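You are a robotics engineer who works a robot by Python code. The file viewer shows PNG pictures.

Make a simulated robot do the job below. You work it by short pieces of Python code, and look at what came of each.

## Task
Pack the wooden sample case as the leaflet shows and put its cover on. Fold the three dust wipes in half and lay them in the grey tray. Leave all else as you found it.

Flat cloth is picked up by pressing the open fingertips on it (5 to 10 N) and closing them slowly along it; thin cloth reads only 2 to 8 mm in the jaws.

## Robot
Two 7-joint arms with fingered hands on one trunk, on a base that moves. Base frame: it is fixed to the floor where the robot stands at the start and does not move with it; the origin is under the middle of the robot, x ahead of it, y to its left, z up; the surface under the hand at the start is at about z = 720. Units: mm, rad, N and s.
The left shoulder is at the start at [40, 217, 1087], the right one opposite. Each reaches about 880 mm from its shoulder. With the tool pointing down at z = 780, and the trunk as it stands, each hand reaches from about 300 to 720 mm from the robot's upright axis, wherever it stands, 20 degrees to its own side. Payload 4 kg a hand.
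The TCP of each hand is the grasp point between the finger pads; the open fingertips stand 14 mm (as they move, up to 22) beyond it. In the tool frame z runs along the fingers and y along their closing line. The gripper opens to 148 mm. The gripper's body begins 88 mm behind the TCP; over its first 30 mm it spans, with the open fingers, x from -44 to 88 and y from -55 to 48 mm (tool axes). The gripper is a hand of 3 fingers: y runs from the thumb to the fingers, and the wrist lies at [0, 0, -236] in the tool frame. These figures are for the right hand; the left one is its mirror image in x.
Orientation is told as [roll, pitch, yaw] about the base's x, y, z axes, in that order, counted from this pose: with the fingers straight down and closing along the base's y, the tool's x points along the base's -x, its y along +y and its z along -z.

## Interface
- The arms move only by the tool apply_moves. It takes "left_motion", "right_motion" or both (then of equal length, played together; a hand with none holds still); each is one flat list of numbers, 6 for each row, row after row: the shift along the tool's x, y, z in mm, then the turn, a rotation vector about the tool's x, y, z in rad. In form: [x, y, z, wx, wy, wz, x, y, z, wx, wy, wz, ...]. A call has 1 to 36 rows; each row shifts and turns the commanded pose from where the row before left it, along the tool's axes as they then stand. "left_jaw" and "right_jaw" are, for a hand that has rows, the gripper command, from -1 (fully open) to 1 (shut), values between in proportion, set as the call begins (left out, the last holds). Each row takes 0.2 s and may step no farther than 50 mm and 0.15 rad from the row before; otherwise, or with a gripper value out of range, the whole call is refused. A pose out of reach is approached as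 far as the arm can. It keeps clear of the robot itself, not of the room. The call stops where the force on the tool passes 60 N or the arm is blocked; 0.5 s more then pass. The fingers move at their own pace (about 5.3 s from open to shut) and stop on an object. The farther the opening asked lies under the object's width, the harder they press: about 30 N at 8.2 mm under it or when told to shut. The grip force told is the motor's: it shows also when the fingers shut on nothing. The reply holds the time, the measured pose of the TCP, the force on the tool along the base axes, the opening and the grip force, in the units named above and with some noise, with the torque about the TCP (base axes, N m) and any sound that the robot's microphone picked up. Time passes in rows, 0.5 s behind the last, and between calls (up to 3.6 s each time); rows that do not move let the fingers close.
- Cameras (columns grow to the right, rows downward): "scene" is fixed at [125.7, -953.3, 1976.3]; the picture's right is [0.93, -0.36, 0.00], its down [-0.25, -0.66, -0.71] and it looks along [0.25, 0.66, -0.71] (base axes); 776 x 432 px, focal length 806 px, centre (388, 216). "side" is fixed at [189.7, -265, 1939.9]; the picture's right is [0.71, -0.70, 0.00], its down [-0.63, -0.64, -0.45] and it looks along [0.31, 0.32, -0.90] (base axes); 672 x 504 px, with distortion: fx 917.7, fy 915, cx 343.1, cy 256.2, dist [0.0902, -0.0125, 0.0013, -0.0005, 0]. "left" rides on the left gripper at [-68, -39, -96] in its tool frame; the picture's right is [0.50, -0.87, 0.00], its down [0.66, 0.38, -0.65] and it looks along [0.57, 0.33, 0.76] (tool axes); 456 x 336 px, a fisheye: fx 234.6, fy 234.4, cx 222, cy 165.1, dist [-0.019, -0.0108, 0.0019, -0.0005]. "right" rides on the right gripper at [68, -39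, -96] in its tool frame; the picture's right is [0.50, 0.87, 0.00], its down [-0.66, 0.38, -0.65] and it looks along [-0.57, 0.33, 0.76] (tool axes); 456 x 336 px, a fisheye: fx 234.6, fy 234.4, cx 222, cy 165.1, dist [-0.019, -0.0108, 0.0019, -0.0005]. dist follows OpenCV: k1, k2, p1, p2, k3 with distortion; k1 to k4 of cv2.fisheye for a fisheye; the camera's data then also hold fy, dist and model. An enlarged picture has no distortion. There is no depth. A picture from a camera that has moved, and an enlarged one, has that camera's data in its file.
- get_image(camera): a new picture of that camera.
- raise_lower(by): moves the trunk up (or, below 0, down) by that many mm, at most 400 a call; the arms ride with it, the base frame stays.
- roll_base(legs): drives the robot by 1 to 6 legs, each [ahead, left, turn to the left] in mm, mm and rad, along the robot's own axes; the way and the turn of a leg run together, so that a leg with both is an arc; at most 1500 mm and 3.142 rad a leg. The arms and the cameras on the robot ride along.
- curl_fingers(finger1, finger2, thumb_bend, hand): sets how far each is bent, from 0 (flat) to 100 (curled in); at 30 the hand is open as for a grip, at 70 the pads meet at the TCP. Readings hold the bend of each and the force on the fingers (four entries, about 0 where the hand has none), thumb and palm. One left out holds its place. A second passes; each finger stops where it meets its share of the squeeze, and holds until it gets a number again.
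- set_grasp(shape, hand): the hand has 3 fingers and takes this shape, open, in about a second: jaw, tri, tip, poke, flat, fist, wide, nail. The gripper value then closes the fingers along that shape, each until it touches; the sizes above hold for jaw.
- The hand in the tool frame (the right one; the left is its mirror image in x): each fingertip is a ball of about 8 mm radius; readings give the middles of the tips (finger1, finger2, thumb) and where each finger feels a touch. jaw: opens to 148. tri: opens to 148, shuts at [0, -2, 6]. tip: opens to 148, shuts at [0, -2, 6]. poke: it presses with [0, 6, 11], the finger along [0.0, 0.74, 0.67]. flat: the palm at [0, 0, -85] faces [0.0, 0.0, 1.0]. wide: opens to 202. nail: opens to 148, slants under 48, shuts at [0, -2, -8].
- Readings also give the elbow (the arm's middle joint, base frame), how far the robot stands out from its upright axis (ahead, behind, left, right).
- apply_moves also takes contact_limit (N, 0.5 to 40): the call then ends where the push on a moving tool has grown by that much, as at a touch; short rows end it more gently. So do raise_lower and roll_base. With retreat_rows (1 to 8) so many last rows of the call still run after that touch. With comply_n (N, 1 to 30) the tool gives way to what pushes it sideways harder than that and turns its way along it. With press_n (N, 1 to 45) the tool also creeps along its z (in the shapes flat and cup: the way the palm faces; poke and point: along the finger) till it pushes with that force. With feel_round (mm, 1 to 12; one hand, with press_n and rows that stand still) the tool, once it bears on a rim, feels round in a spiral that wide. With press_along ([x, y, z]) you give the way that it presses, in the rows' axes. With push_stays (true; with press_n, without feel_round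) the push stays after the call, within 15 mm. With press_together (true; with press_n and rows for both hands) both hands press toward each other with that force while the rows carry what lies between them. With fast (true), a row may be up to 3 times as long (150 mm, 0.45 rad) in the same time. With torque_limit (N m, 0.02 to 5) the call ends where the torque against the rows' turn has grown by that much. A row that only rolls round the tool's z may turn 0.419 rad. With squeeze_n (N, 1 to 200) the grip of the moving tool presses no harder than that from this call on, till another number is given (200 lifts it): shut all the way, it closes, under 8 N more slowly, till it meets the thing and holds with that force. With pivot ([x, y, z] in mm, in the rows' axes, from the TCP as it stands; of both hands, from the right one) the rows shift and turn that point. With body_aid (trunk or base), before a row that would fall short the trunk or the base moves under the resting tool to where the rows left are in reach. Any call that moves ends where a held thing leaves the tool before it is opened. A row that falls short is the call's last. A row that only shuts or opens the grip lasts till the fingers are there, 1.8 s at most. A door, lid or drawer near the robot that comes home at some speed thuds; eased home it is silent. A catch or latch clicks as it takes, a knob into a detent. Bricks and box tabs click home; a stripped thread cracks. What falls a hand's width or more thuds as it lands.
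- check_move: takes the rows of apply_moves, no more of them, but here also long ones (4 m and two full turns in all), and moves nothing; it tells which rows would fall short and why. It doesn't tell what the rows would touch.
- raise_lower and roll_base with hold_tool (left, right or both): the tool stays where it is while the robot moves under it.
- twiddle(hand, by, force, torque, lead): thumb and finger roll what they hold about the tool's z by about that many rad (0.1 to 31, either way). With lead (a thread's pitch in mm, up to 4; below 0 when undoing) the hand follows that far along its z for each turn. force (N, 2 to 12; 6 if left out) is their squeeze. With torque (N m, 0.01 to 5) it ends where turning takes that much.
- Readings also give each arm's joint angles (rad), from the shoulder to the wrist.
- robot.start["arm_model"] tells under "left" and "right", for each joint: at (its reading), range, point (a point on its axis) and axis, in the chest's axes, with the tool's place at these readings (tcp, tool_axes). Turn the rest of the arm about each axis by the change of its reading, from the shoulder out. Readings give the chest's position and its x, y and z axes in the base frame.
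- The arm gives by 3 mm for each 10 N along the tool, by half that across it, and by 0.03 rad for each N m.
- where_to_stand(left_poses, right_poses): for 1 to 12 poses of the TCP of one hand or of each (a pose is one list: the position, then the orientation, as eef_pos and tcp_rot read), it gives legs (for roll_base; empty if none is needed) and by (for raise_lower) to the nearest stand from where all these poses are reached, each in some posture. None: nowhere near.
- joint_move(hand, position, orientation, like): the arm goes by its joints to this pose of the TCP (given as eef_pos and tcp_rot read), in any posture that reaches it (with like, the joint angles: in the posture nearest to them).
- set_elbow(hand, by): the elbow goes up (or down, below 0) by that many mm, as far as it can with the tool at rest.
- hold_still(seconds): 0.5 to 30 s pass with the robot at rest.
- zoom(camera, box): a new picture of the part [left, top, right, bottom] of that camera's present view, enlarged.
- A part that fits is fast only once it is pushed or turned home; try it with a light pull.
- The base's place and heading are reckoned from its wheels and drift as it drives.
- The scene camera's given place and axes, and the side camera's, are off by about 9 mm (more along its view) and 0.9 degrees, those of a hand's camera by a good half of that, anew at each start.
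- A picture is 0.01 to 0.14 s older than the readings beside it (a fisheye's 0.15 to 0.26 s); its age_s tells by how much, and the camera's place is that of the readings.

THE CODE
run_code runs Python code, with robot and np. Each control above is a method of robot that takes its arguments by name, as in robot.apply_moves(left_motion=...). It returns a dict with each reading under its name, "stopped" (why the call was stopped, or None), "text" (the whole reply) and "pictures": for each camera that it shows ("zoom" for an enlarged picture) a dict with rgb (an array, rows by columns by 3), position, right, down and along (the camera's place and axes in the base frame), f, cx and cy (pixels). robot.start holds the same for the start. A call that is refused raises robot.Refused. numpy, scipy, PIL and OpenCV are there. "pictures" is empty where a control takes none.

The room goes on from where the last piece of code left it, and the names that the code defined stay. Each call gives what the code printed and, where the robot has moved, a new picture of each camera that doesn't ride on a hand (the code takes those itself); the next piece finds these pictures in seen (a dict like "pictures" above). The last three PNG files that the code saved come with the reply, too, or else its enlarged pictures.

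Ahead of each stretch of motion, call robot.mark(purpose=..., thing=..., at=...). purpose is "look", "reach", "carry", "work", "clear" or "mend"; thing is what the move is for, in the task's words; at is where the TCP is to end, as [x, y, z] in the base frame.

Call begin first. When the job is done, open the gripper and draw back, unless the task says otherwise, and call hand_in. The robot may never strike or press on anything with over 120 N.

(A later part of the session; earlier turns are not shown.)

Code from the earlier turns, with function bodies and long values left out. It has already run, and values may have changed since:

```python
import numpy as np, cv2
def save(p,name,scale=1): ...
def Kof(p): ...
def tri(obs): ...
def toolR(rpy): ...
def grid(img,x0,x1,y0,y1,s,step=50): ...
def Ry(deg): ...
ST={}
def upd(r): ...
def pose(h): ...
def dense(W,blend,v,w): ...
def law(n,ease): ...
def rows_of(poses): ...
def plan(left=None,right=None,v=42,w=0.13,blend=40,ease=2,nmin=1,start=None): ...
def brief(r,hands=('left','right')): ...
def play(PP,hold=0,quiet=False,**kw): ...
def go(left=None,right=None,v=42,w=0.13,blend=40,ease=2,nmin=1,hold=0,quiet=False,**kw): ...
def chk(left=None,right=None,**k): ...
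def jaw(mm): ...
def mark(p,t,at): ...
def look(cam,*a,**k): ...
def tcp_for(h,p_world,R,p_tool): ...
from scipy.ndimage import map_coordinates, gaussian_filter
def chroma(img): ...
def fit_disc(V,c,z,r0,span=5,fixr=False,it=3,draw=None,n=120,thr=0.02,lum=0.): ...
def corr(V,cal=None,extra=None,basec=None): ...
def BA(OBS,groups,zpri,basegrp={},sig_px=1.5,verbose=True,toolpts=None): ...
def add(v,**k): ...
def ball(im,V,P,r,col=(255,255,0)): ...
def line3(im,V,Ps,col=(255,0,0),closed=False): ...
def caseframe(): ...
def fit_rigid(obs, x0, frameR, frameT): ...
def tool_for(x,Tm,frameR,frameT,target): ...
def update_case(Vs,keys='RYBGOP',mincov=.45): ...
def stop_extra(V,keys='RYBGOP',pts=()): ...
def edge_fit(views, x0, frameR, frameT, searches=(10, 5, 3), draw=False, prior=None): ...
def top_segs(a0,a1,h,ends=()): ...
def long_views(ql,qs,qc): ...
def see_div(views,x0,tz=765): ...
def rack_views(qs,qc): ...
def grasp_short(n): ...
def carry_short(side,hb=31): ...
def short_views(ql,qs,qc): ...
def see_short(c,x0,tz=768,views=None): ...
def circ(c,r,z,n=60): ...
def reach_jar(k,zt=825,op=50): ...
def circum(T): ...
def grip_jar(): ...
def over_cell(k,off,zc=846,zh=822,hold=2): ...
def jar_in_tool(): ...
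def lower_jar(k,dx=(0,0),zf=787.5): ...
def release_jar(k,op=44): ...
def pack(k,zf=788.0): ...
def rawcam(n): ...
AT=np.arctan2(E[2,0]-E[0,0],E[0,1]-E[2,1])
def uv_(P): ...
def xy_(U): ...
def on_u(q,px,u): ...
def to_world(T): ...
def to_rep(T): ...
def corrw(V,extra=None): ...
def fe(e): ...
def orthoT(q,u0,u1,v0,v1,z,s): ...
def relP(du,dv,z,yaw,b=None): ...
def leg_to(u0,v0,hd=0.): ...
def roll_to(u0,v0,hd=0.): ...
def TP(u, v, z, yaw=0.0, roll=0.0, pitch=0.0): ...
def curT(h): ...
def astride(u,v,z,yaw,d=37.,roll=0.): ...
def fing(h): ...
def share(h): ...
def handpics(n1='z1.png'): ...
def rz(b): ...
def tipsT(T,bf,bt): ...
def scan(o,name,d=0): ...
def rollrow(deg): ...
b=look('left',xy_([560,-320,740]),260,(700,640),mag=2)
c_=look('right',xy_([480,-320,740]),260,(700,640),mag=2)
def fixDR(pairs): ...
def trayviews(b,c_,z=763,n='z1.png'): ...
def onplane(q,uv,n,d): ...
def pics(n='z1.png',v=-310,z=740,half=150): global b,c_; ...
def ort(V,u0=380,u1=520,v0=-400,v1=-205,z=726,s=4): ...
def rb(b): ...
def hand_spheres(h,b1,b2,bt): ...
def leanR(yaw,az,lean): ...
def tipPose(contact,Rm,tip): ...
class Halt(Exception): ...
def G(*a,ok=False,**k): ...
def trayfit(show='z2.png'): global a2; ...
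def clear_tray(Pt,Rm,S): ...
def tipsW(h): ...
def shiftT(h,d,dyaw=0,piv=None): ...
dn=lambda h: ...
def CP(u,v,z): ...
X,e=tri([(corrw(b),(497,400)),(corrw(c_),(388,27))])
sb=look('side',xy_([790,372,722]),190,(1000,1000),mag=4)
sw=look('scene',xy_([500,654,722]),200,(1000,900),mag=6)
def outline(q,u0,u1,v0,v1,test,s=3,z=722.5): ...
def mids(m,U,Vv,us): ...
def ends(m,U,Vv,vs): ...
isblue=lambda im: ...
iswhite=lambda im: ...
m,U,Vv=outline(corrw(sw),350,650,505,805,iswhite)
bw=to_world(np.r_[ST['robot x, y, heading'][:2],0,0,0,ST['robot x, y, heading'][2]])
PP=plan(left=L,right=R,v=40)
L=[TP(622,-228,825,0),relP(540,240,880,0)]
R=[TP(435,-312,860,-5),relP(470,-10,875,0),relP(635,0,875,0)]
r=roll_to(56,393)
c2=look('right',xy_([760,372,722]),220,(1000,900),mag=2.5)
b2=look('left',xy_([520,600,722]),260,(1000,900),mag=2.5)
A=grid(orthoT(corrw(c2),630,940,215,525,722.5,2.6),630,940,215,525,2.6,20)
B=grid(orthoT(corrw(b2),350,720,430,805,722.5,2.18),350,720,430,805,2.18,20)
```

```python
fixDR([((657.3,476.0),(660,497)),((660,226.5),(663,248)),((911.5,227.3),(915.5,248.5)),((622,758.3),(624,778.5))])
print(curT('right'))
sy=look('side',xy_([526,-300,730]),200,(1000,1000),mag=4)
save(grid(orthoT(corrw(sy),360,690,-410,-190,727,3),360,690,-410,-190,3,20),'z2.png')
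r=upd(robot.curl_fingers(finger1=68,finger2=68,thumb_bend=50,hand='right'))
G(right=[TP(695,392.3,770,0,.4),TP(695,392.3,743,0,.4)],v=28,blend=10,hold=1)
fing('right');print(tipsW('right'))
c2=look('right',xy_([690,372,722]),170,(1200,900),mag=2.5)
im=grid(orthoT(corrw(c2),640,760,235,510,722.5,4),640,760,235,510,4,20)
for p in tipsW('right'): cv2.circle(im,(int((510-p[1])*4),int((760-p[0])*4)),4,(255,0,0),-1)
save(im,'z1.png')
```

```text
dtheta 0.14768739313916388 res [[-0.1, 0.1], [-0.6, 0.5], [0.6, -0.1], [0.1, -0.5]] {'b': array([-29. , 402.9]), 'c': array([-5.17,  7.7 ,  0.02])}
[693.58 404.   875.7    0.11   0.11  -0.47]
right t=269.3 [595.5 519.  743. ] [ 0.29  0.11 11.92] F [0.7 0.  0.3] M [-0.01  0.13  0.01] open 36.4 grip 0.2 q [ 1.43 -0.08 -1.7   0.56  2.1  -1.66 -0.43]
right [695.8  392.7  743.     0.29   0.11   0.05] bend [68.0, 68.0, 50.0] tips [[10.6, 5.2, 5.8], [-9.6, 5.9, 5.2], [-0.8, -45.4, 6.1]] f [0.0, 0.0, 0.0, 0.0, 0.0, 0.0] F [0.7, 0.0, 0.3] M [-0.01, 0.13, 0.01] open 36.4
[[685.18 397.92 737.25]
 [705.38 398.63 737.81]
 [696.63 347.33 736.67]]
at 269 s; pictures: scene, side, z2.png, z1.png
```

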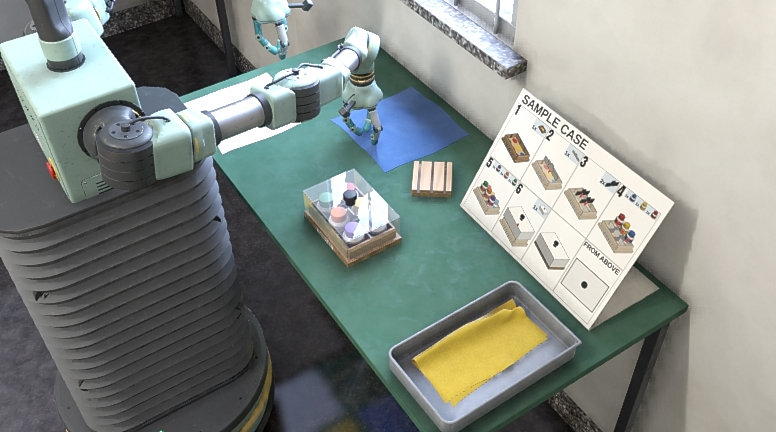

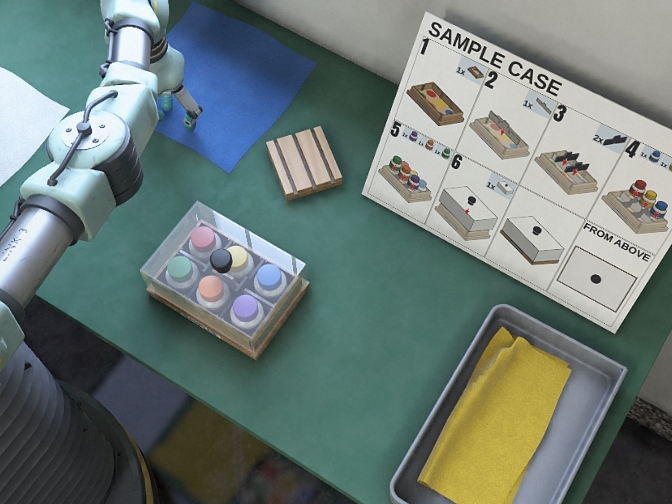

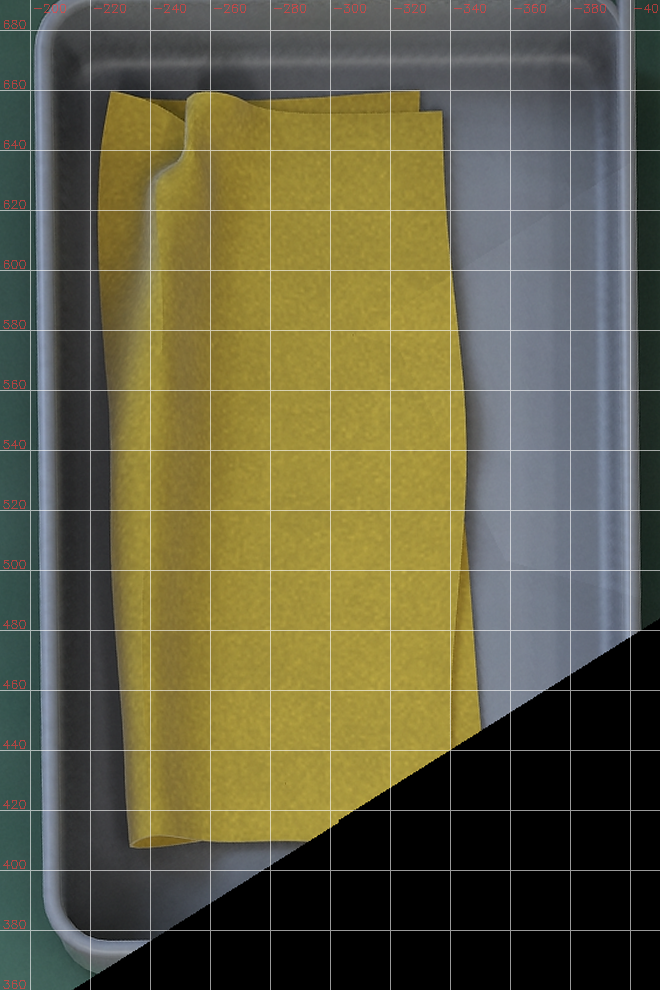

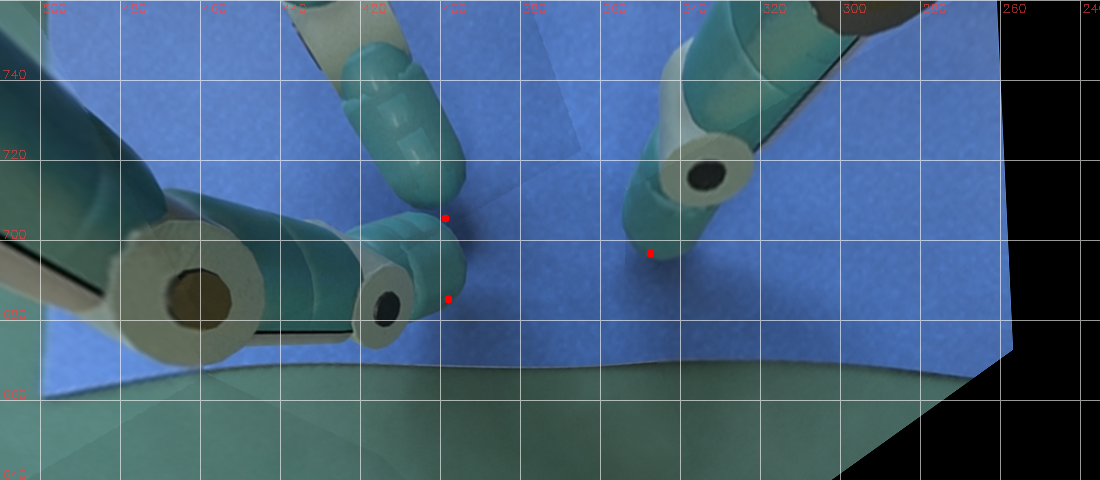

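```python
def A(**k):
    r=upd(robot.apply_moves(**k))
    if r.get('stopped'): raise Halt(r['stopped'])
    return r
G(right=[TP(695,393.3,738,0,.5)],v=5,ease=1)
A(right_motion=[0.]*6*4,press_n=8);fing('right');share('right')
def ridge(h,n='z1.png',half=70):
    V=look(h,pose(h)[:3]+toolR(pose(h)[3:])@[0,-12,8],half,(900,700),mag=4);
    if n: save(V,n)
    return V
ridge('right')
```

```text
right t=270.0 [594.3 519.3 738.2] [ 0.57  0.   11.97] F [ 0.8  0.2 -0.2] M [-0.05  0.13  0.03] open 36.4 grip 0.0 q [ 1.42 -0.07 -1.7   0.58  2.09 -1.64 -0.42]
right [694.86 393.1  735.5    0.4   -0.11   0.11] bend [69.0, 68.0, 50.0] tips [[10.1, 5.2, 5.6], [-9.6, 5.9, 5.2], [-0.8, -45.4, 6.1]] f [0.1, 0.0, 0.0, 0.0, 0.1, 0.1] F [-1.0, 0.2, 9.4] M [-0.2, 0.19, 0.01] open 36.4
right Fz 9.4 thumb 4.2 Fy 0.5 z 735.5 tips [[10.1, 5.2, 5.6], [-9.6, 5.9, 5.2], [-0.8, -45.4, 6.1]]
at 271 s; pictures: scene, side, z1.png
```

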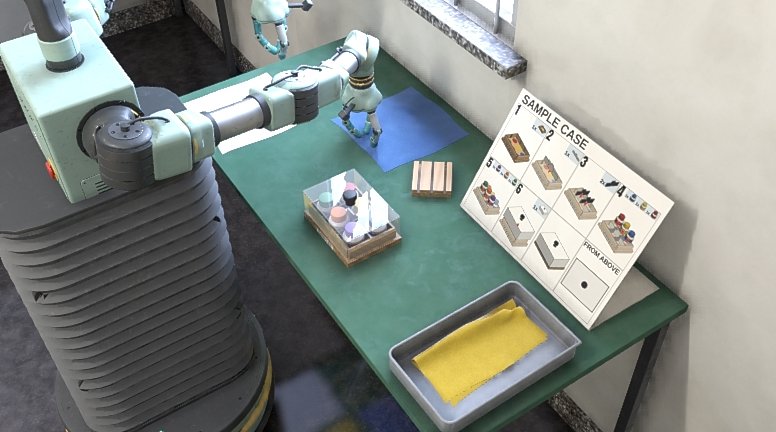

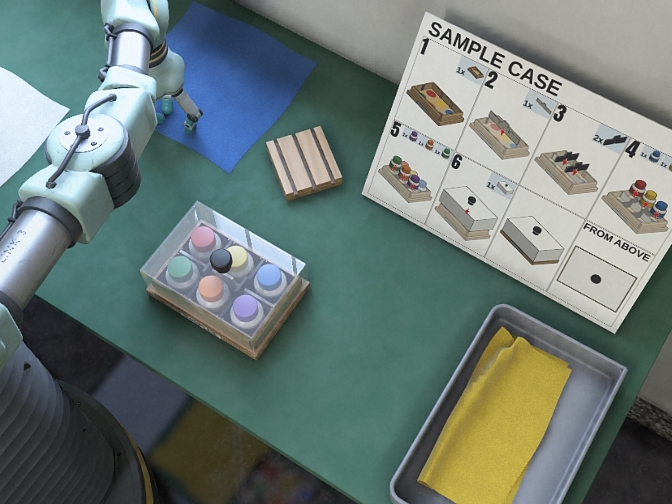

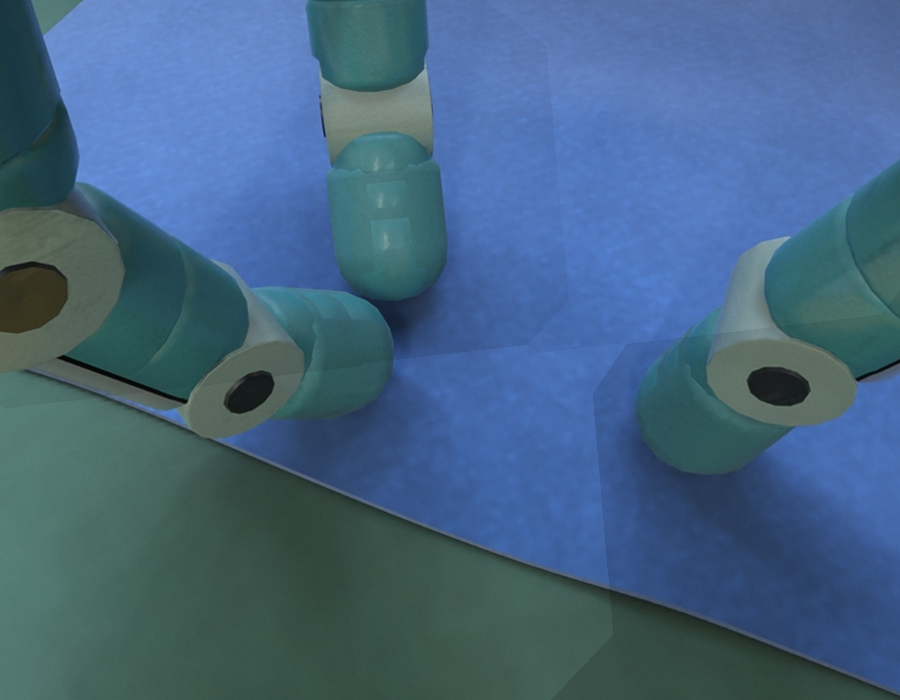

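```python
r=upd(robot.curl_fingers(thumb_bend=60,hand='right'));fing('right');share('right');print(tipsW('right'))
V=ridge('right',None)
im=grid(orthoT(corrw(V),650,730,330,420,722.5,8.75),650,730,330,420,8.75,10)
save(np.hstack([V['rgb'],im]),'z1.png')
```

```text
right [695.98 388.68 736.3   -0.29  -0.23  -0.07] bend [68.0, 68.0, 57.0] tips [[10.0, 6.4, 6.5], [-9.6, 5.9, 5.2], [-0.2, -33.3, 6.6]] f [0.1, 0.0, 0.1, 0.0, 0.0, 0.1] F [0.3, -5.1, 9.3] M [-0.53, 0.05, -0.03] open 26.5
right Fz 9.3 thumb 12.7 Fy -5.1 z 736.3 tips [[10.0, 6.4, 6.5], [-9.6, 5.9, 5.2], [-0.2, -33.3, 6.6]]
[[686.01 395.06 729.73]
 [705.6  394.54 731.11]
 [696.16 355.34 729.87]]
at 272 s; pictures: scene, side, z1.png
```

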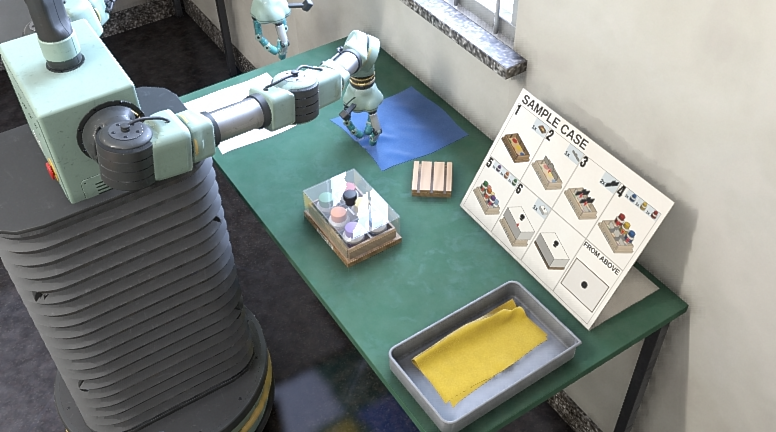

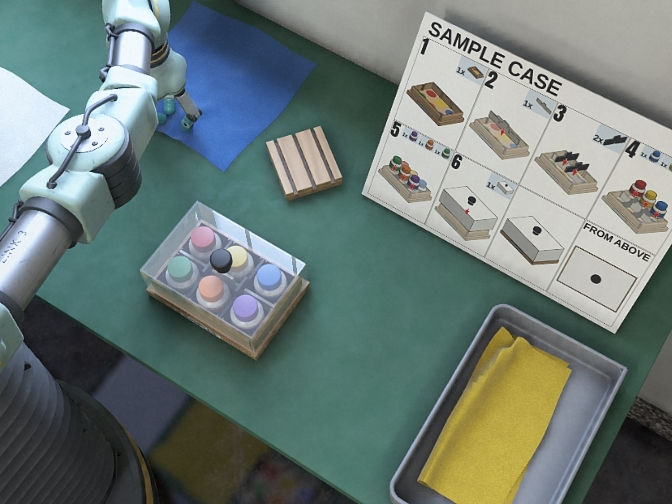

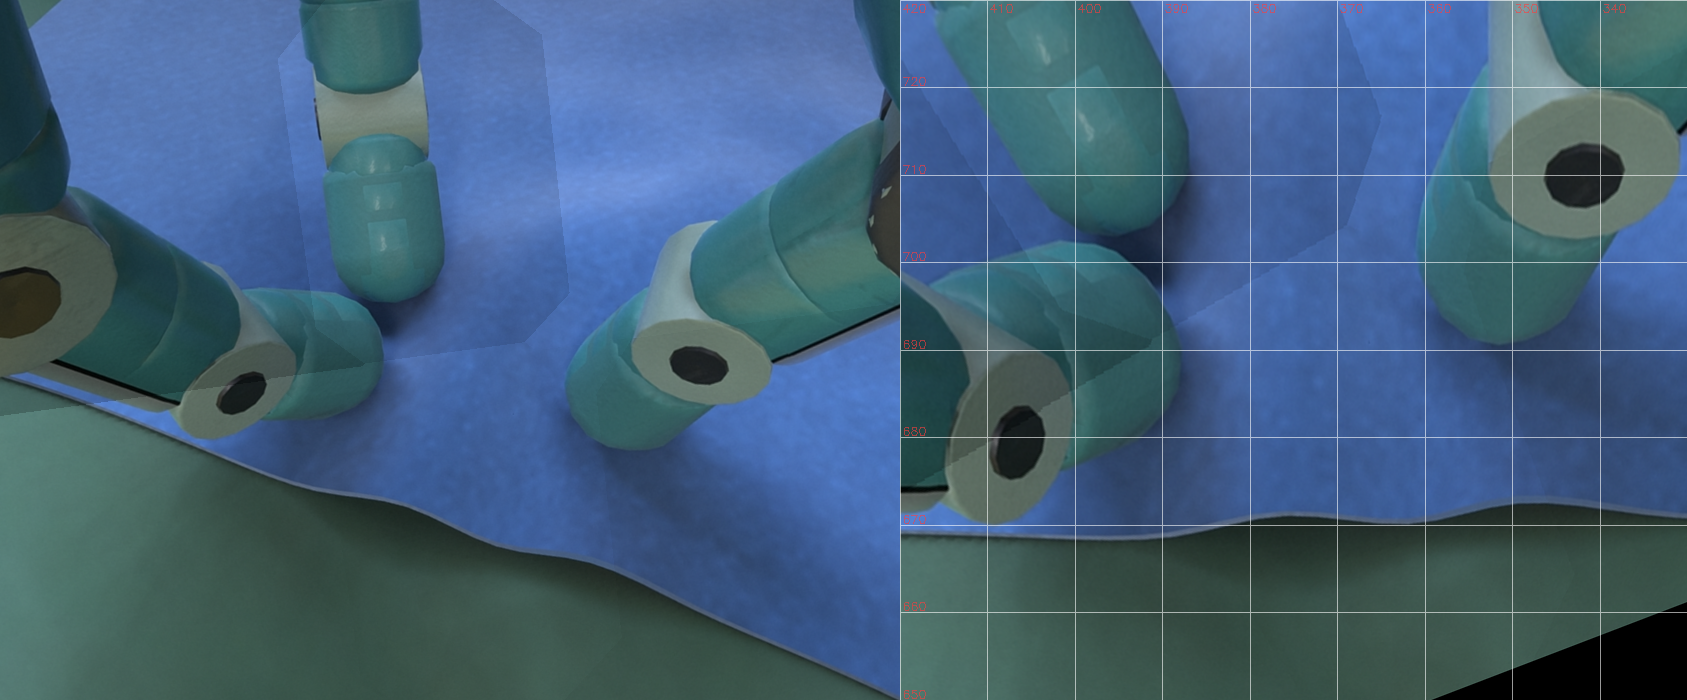

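```python
A(right_motion=rollrow(-1.3)+[0.]*6*2,press_n=9);fing('right');share('right');print(tipsW('right'))
V=ridge('right',None)
c2=look('right',xy_([690,400,722]),170,(1200,900),mag=2.5)
im=grid(orthoT(corrw(c2),640,760,255,515,722.5,5),640,760,255,515,5,10)
save(V,'z1.png');save(im,'z2.png')
```

```text
right [696.11 390.28 735.9   -1.09  -0.29  -0.18] bend [69.0, 68.0, 58.0] tips [[9.9, 4.4, 6.5], [-9.6, 5.9, 5.2], [0.1, -32.0, 6.8]] f [0.0, 0.1, 0.0, 0.0, 0.0, 0.0] F [-0.3, -4.4, 7.8] M [-0.32, 0.05, -0.01] open 23.0
right Fz 7.7 thumb 7.7 Fy -4.4 z 735.9 tips [[9.9, 4.4, 6.5], [-9.6, 5.9, 5.2], [0.1, -32.0, 6.8]]
[[686.26 394.59 729.27]
 [705.75 396.05 730.64]
 [695.94 358.16 729.71]]
at 273 s; pictures: scene, side, z1.png, z2.png
```

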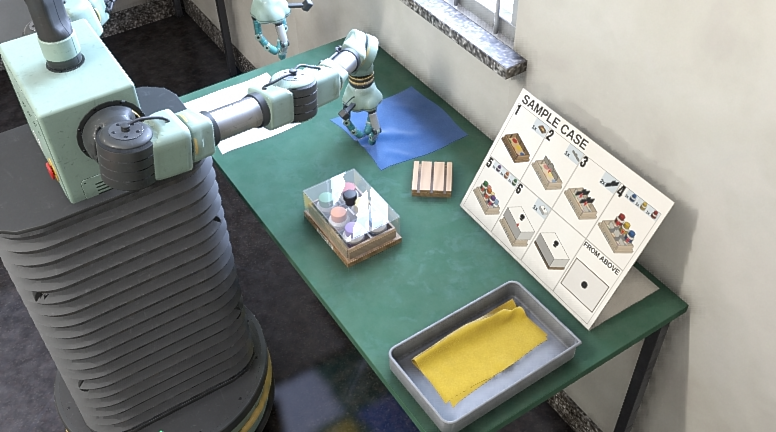

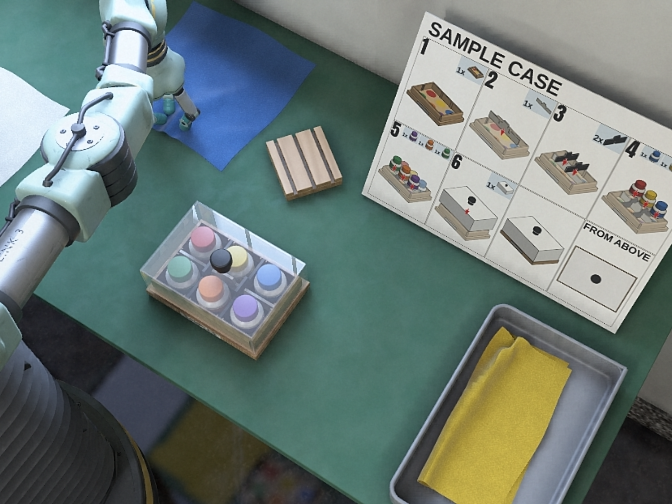

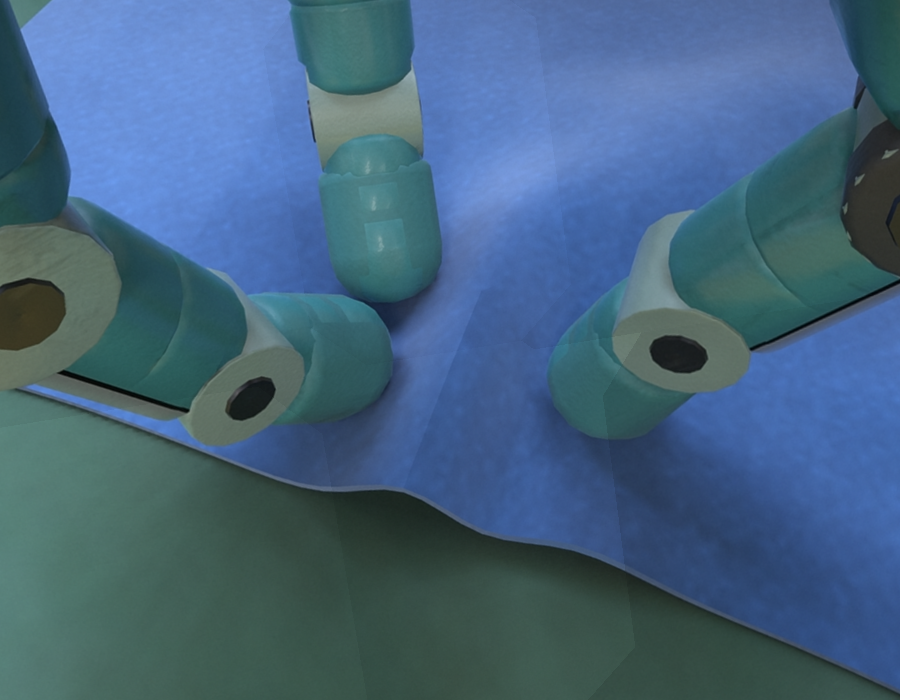

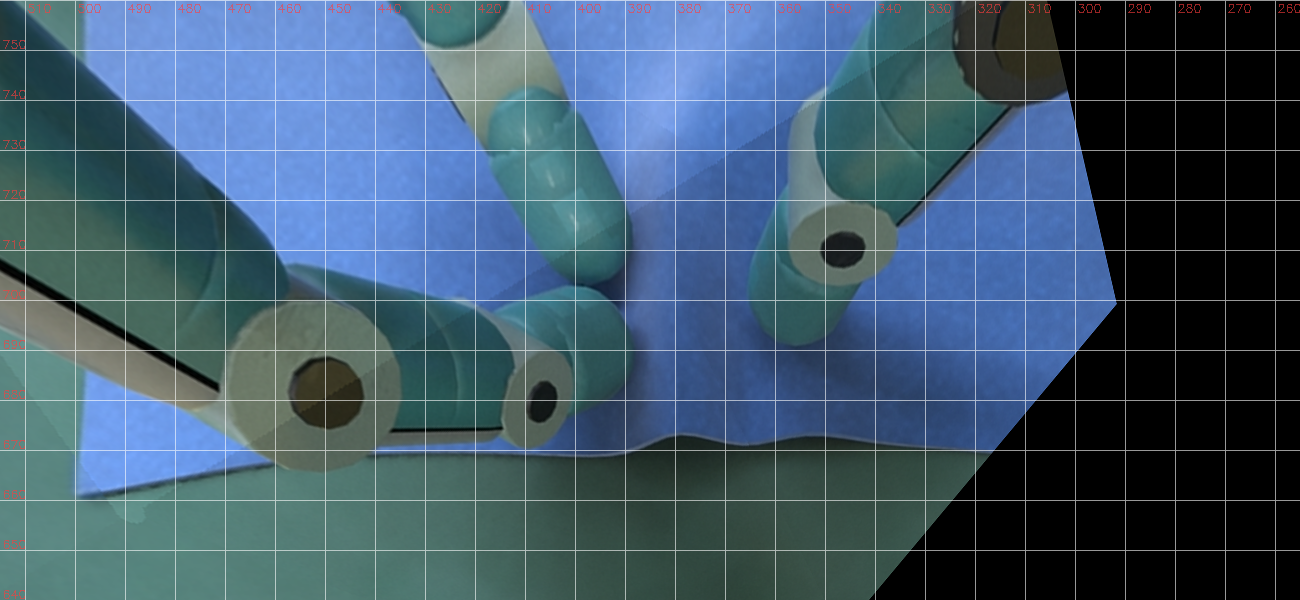

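```python
A(right_motion=rollrow(-1.5)+[0.]*6*1,press_n=9);fing('right');share('right');print(tipsW('right'))
r=upd(robot.curl_fingers(thumb_bend=67,hand='right'));fing('right');share('right');print(tipsW('right'))
V=ridge('right',None)
im=grid(orthoT(corrw(V),650,730,330,420,722.5,8.75),650,730,330,420,8.75,10)
save(np.hstack([V['rgb'],im]),'z1.png')
```

```text
right [695.7  392.72 735.    -2.52  -0.11  -0.18] bend [70.0, 69.0, 60.0] tips [[10.3, 3.3, 4.7], [-11.0, 4.5, 4.8], [0.2, -27.6, 5.5]] f [0.0, 0.1, 0.1, 0.0, 0.0, 0.0] F [-0.5, -2.2, 8.0] M [0.02, 0.09, 0.01] open 16.6
right Fz 7.9 thumb -1.2 Fy -2.4 z 735.0 tips [[10.3, 3.3, 4.7], [-11.0, 4.5, 4.8], [0.2, -27.6, 5.5]]
[[685.42 395.84 730.14]
 [706.72 396.97 730.03]
 [695.42 364.9  730.72]]
right [696.61 389.26 736.4   -2.98  -0.17  -0.29] bend [68.0, 68.0, 66.0] tips [[9.7, 4.3, 6.1], [-11.0, 4.4, 5.9], [0.4, -20.3, 8.3]] f [0.1, 0.0, 0.1, 0.1, 0.0, 0.0] F [-0.3, -5.4, 10.0] M [-0.39, 0.01, -0.01] open 12.1
right Fz 9.7 thumb 14.1 Fy -5.7 z 736.4 tips [[9.7, 4.3, 6.1], [-11.0, 4.4, 5.9], [0.4, -20.3, 8.3]]
[[686.95 393.29 730.06]
 [707.65 393.29 730.31]
 [696.12 368.56 729.17]]
at 274 s; pictures: scene, side, z1.png
```

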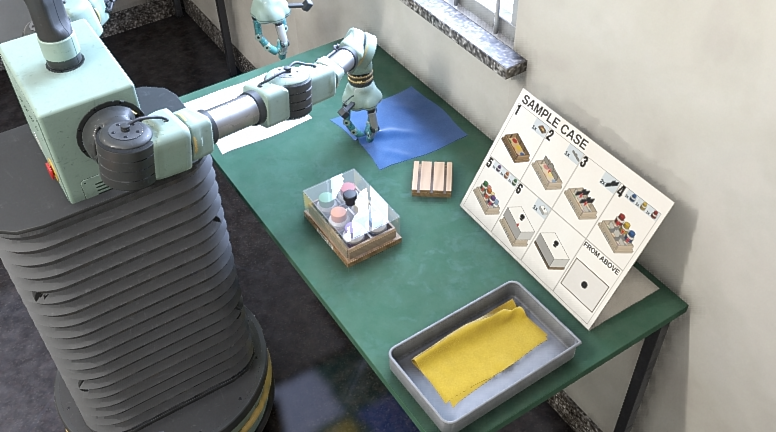

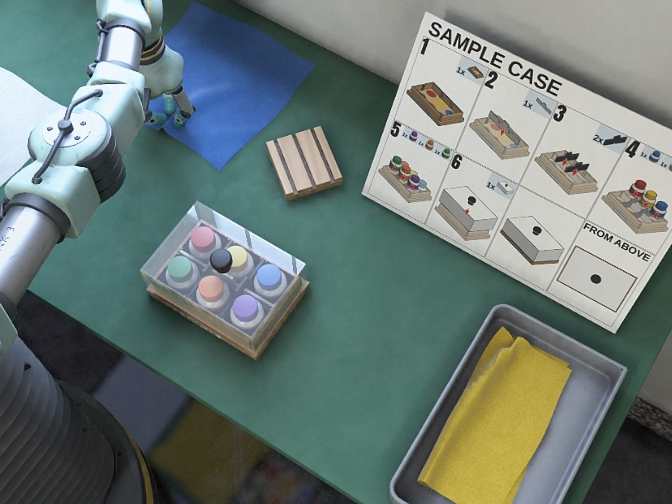

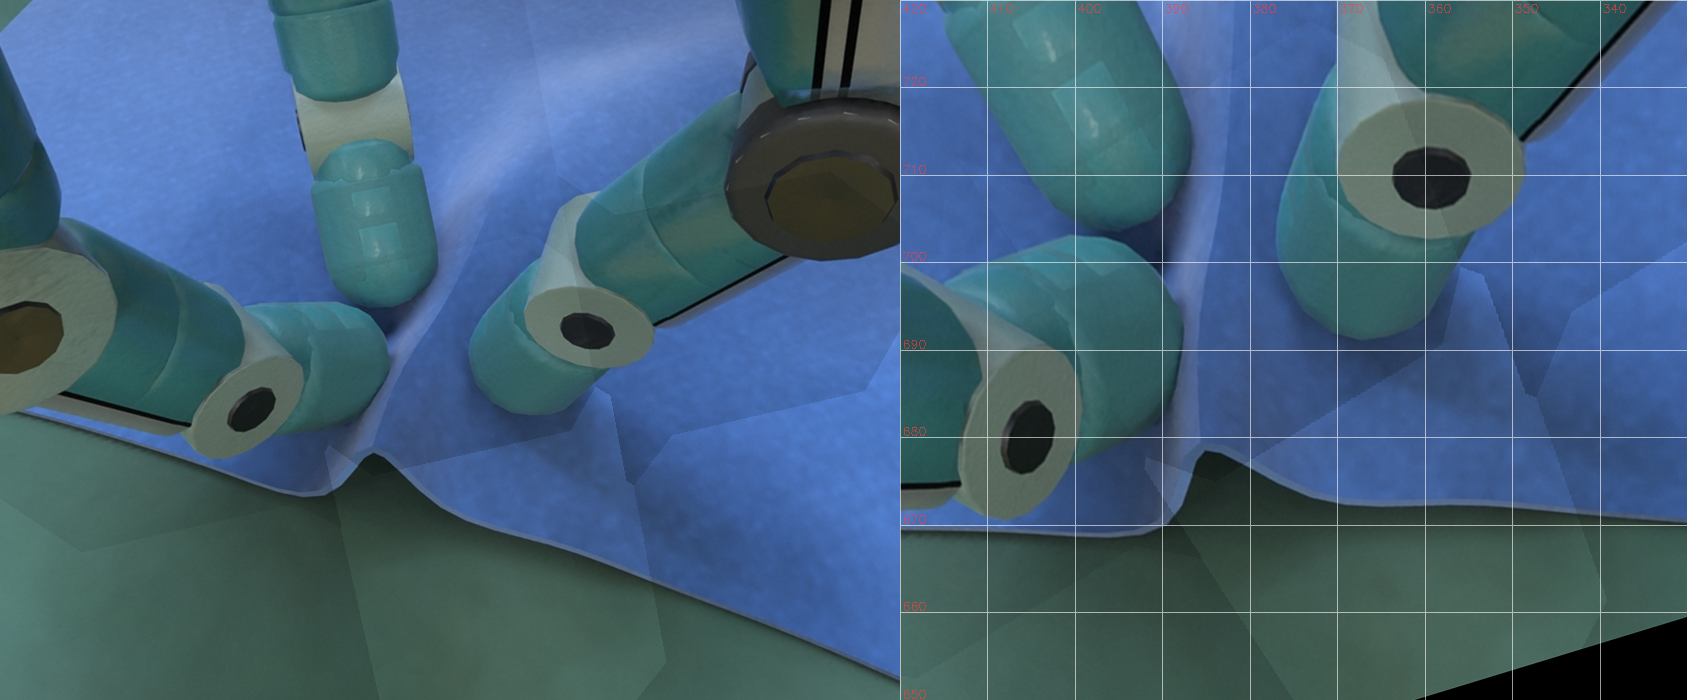

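```python
A(right_motion=rollrow(-2)+[0.]*6*2,press_n=6);fing('right');share('right');print(tipsW('right'))
V0=ridge('right',None,50)
r=upd(robot.curl_fingers(thumb_bend=70,hand='right'));fing('right');share('right');print(tipsW('right'))
V=ridge('right',None,50)
save(np.hstack([V0['rgb'],V['rgb']]),'z1.png')
```

```text
right [696.75 391.89 735.6   -4.53  -0.29   0.05] bend [69.0, 68.0, 67.0] tips [[9.8, 4.5, 4.8], [-11.0, 4.4, 5.9], [-0.2, -15.6, 7.5]] f [0.0, 0.0, 0.0, 0.1, 0.0, 0.0] F [0.6, -3.1, 7.3] M [-0.07, 0.02, 0.01] open 7.9
right Fz 7.0 thumb 2.4 Fy -3.7 z 735.6 tips [[9.8, 4.5, 4.8], [-11.0, 4.4, 5.9], [-0.2, -15.6, 7.5]]
[[686.97 395.98 730.41]
 [707.78 395.82 729.43]
 [697.   375.74 729.36]]
right [696.99 390.61 736.2   -4.7   -0.4   -0.07] bend [68.0, 68.0, 69.0] tips [[10.4, 6.5, 6.5], [-11.0, 4.4, 5.9], [-0.2, -13.1, 7.8]] f [0.0, 0.1, 0.0, 0.0, 0.1, 0.1] F [1.0, -4.5, 8.1] M [-0.17, 0.09, 0.0] open 6.1
right Fz 7.7 thumb 6.6 Fy -5.3 z 736.2 tips [[10.4, 6.5, 6.5], [-11.0, 4.4, 5.9], [-0.2, -13.1, 7.8]]
[[686.65 396.57 729.12]
 [708.04 394.5  730.04]
 [697.23 376.91 729.5 ]]
at 277 s; pictures: scene, side, z1.png
```

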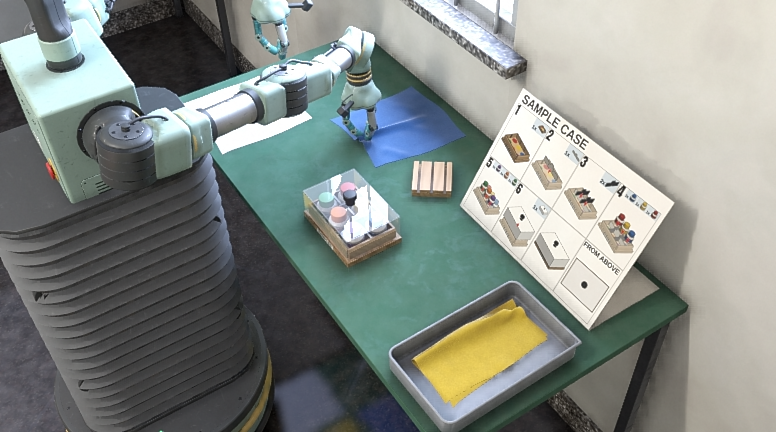

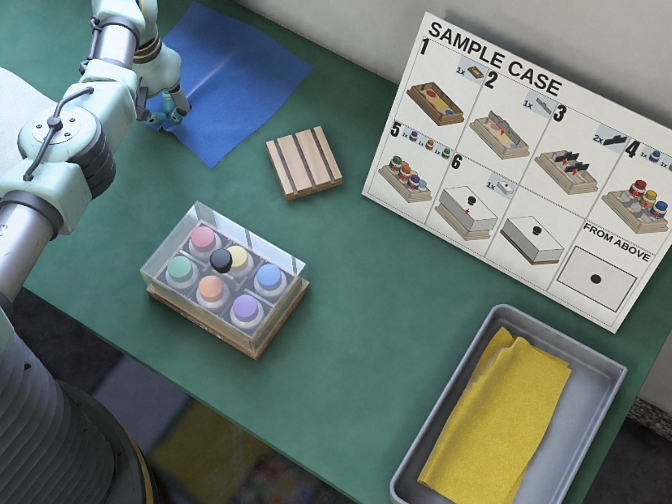

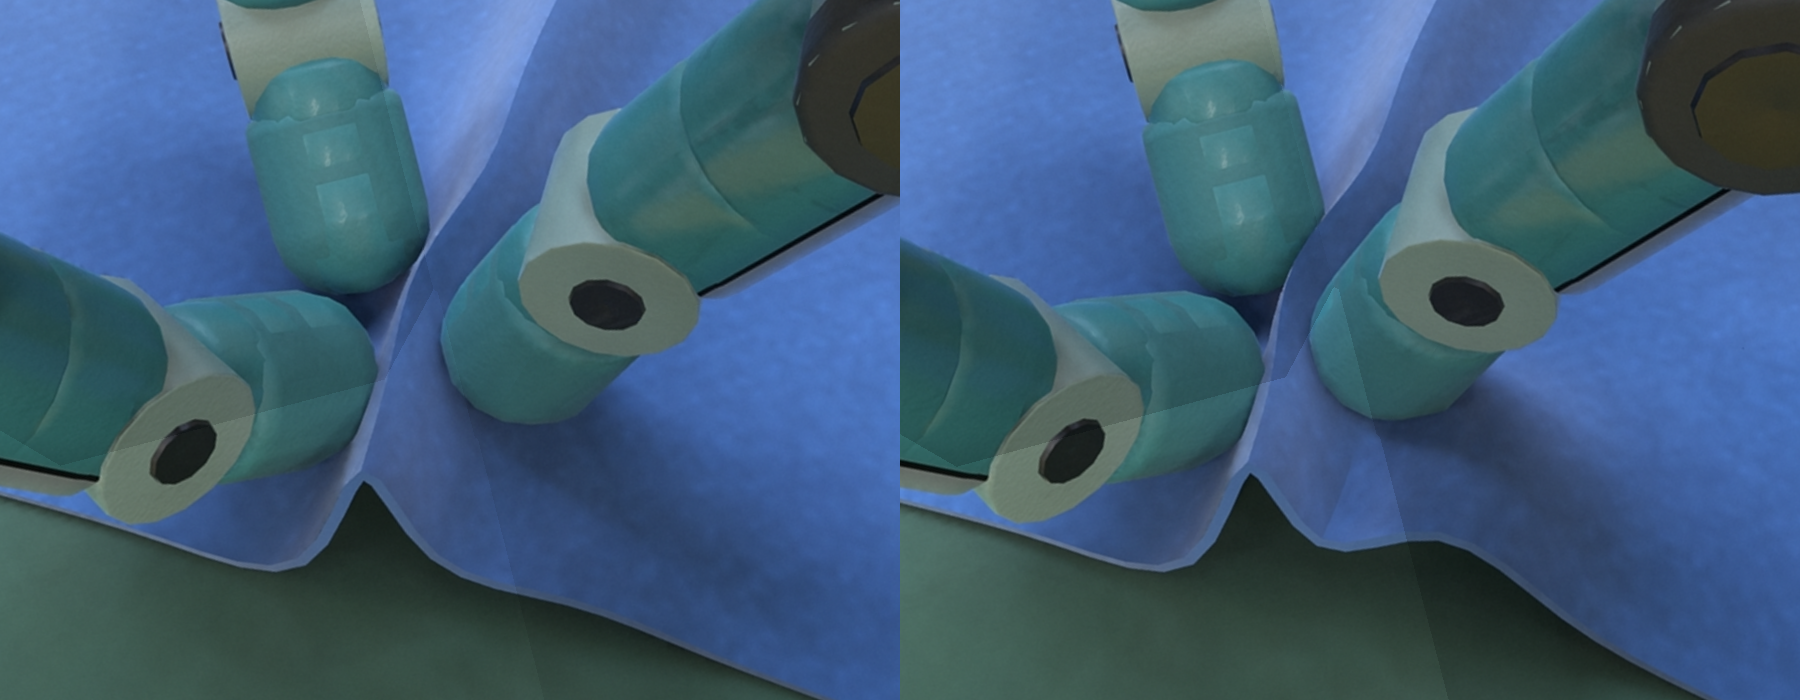

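```python
A(right_motion=[0.]*6*3,right_jaw=1,squeeze_n=20);fing('right')
mark('carry','blue dust wipe',TP(425,405,760,0))
G(right=[TP(694,393,752,0,-2),TP(680,394,766,0,0)],v=7,blend=8,ease=1,hold=1,ok=True);fing('right')
V=ridge('right',None,110)
save(V,'z1.png')
```

```text
right [697.65 393.23 735.5   -4.3   -0.52  -0.07] bend [72.0, 70.0, 69.0] tips [[3.3, 3.8, 3.4], [-6.1, 2.8, 5.9], [-0.4, -10.8, 5.7]] f [0.0, 0.0, 0.1, 0.1, 0.1, 0.1] F [1.9, -0.8, 5.8] M [0.0, -0.08, 0.01] open 2.0
right t=279.5 [576.9 515.9 763.5] [ 0.11  0.23 11.92] F [ 0.5  0.3 -0.3] M [-0.06  0.07  0.01] open 1.8 grip 19.9 q [ 1.47  0.01 -1.69  0.82  2.09 -1.69 -0.25]
right [676.96 393.49 763.5    0.11   0.23   0.05] bend [72.0, 70.0, 69.0] tips [[3.3, 4.2, 4.2], [-7.0, 3.1, 6.0], [-0.4, -10.8, 5.7]] f [0.1, 0.0, 0.0, 0.1, 0.1, 0.1] F [0.5, 0.3, -0.3] M [-0.06, 0.07, 0.01] open 1.8
at 279 s; pictures: scene, side, z1.png
```

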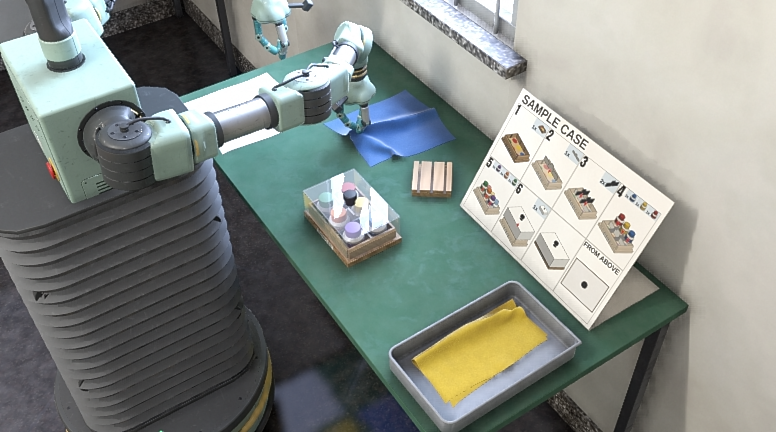

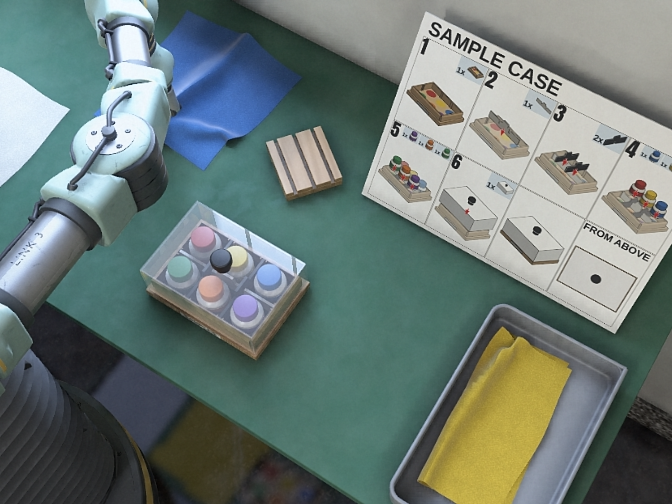

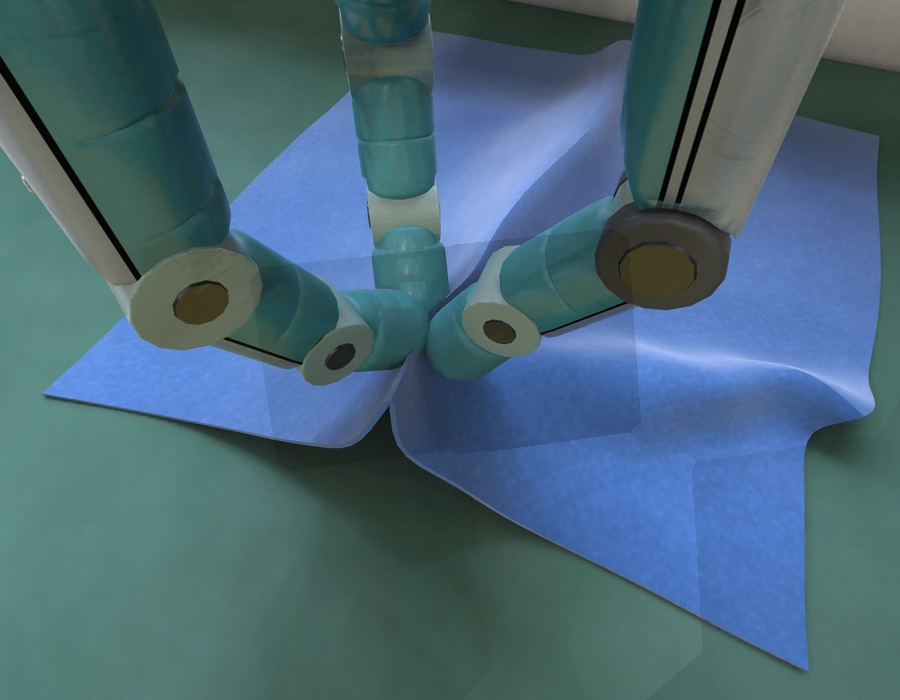

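```python
G(right=[TP(560,399,768,0)],v=22,ease=2,hold=1)
s1=look('scene',xy_([660,385,730]),200,(900,700),mag=5)
V=ridge('right',None,130)
save(np.hstack([s1['rgb'],V['rgb']]),'z1.png')
```

```text
right t=282.1 [461.  497.4 767.8] [ 0.11  0.23 11.92] F [1.  0.  0.2] M [-0.02  0.14  0.02] open 1.8 grip 19.9 q [ 1.55  0.21 -1.8   1.53  2.03 -1.59  0.22]
at 284 s; pictures: scene, side, z1.png
```

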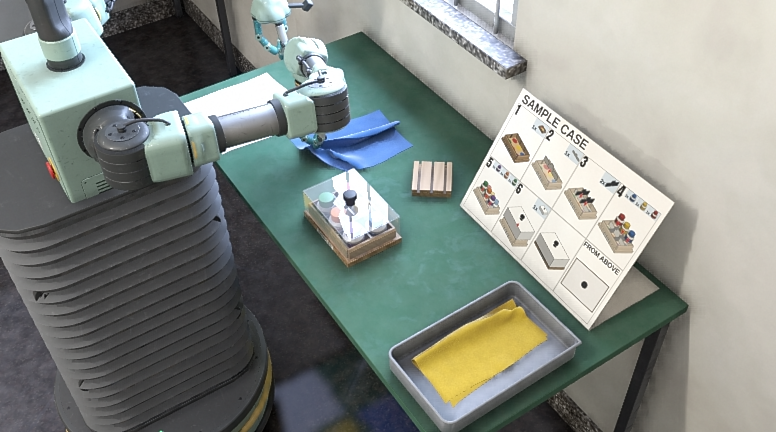

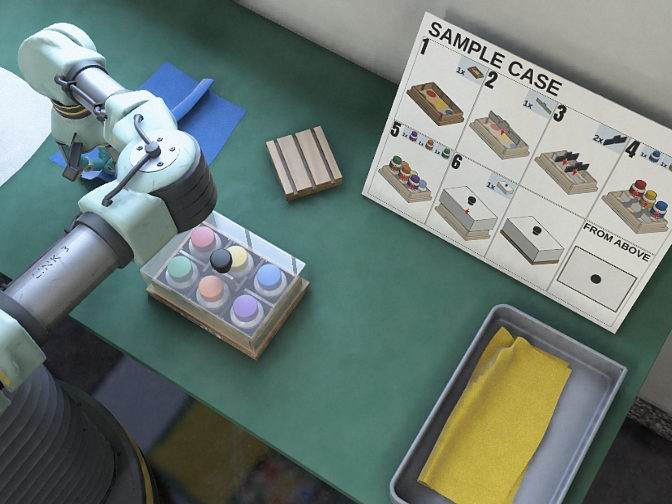

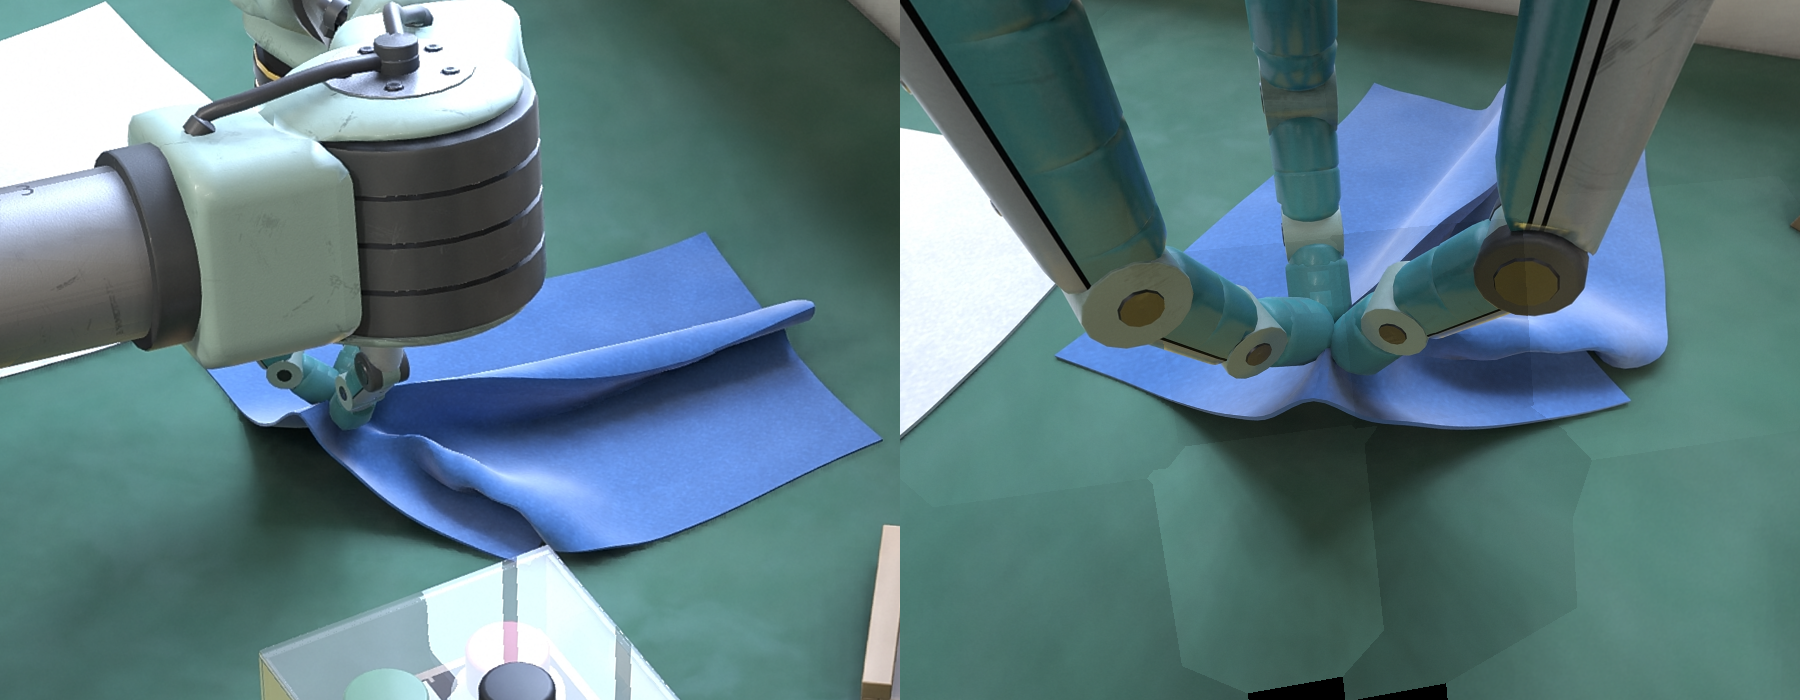

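```python
sb=look('side',xy_([760,385,730]),110,(900,900),mag=6)
s1=look('scene',xy_([760,385,735]),110,(900,900),mag=6)
save(np.hstack([sb['rgb'],s1['rgb']]),'z1.png')
save(grid(orthoT(corrw(sb),680,830,270,510,722.5,5),680,830,270,510,5,10),'z2.png')
for u in(765,740,700):
    chk(left=[TP(u,420,830,0),TP(u,395,748,0)],v=60)
```

```text
9 rows left hand would fall short: row 6, 7, 8, 9 (row 6: the arm is stretched; short by 37.0 mm and 0.0 rad; no clear posture reaches the last pose from here; it does with the base 141.0 mm ahead and -141.0 to the left; with body_aid the robot looks for a place from which the rows are in reach)
left fingertips at the last pose, as now bent (base frame): [[668.0, 526.0, 745.0], [658.0, 526.0, 745.0], [669.0, 504.0, 742.0]]
8 rows left hand would fall short: row 6, 7, 8 (row 6: the arm is stretched; short by 49.0 mm and 0.0 rad; no clear posture reaches the last pose from here; it does with the base 71.0 mm ahead and -71.0 to the left; it does with the tool turned by [-0.279, -0.436, 0.0] rad about the base axes; with body_aid the robot looks for a place from which the rows are in reach)
left fingertips at the last pose, as now bent (base frame): [[643.0, 521.0, 745.0], [634.0, 521.0, 745.0], [645.0, 499.0, 742.0]]
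8 rows left hand would fall short: row 7, 8 (row 7: the arm would meet the other arm; short by 17.0 mm and 0.0 rad; the last pose is in reach with the trunk moved by -100.0 mm; with body_aid the robot looks for a place from which the rows are in reach)
left fingertips at the last pose, as now bent (base frame): [[604.0, 513.0, 745.0], [595.0, 513.0, 745.0], [606.0, 491.0, 742.0]]
at 292 s; pictures: scene, side, z1.png, z2.png
```

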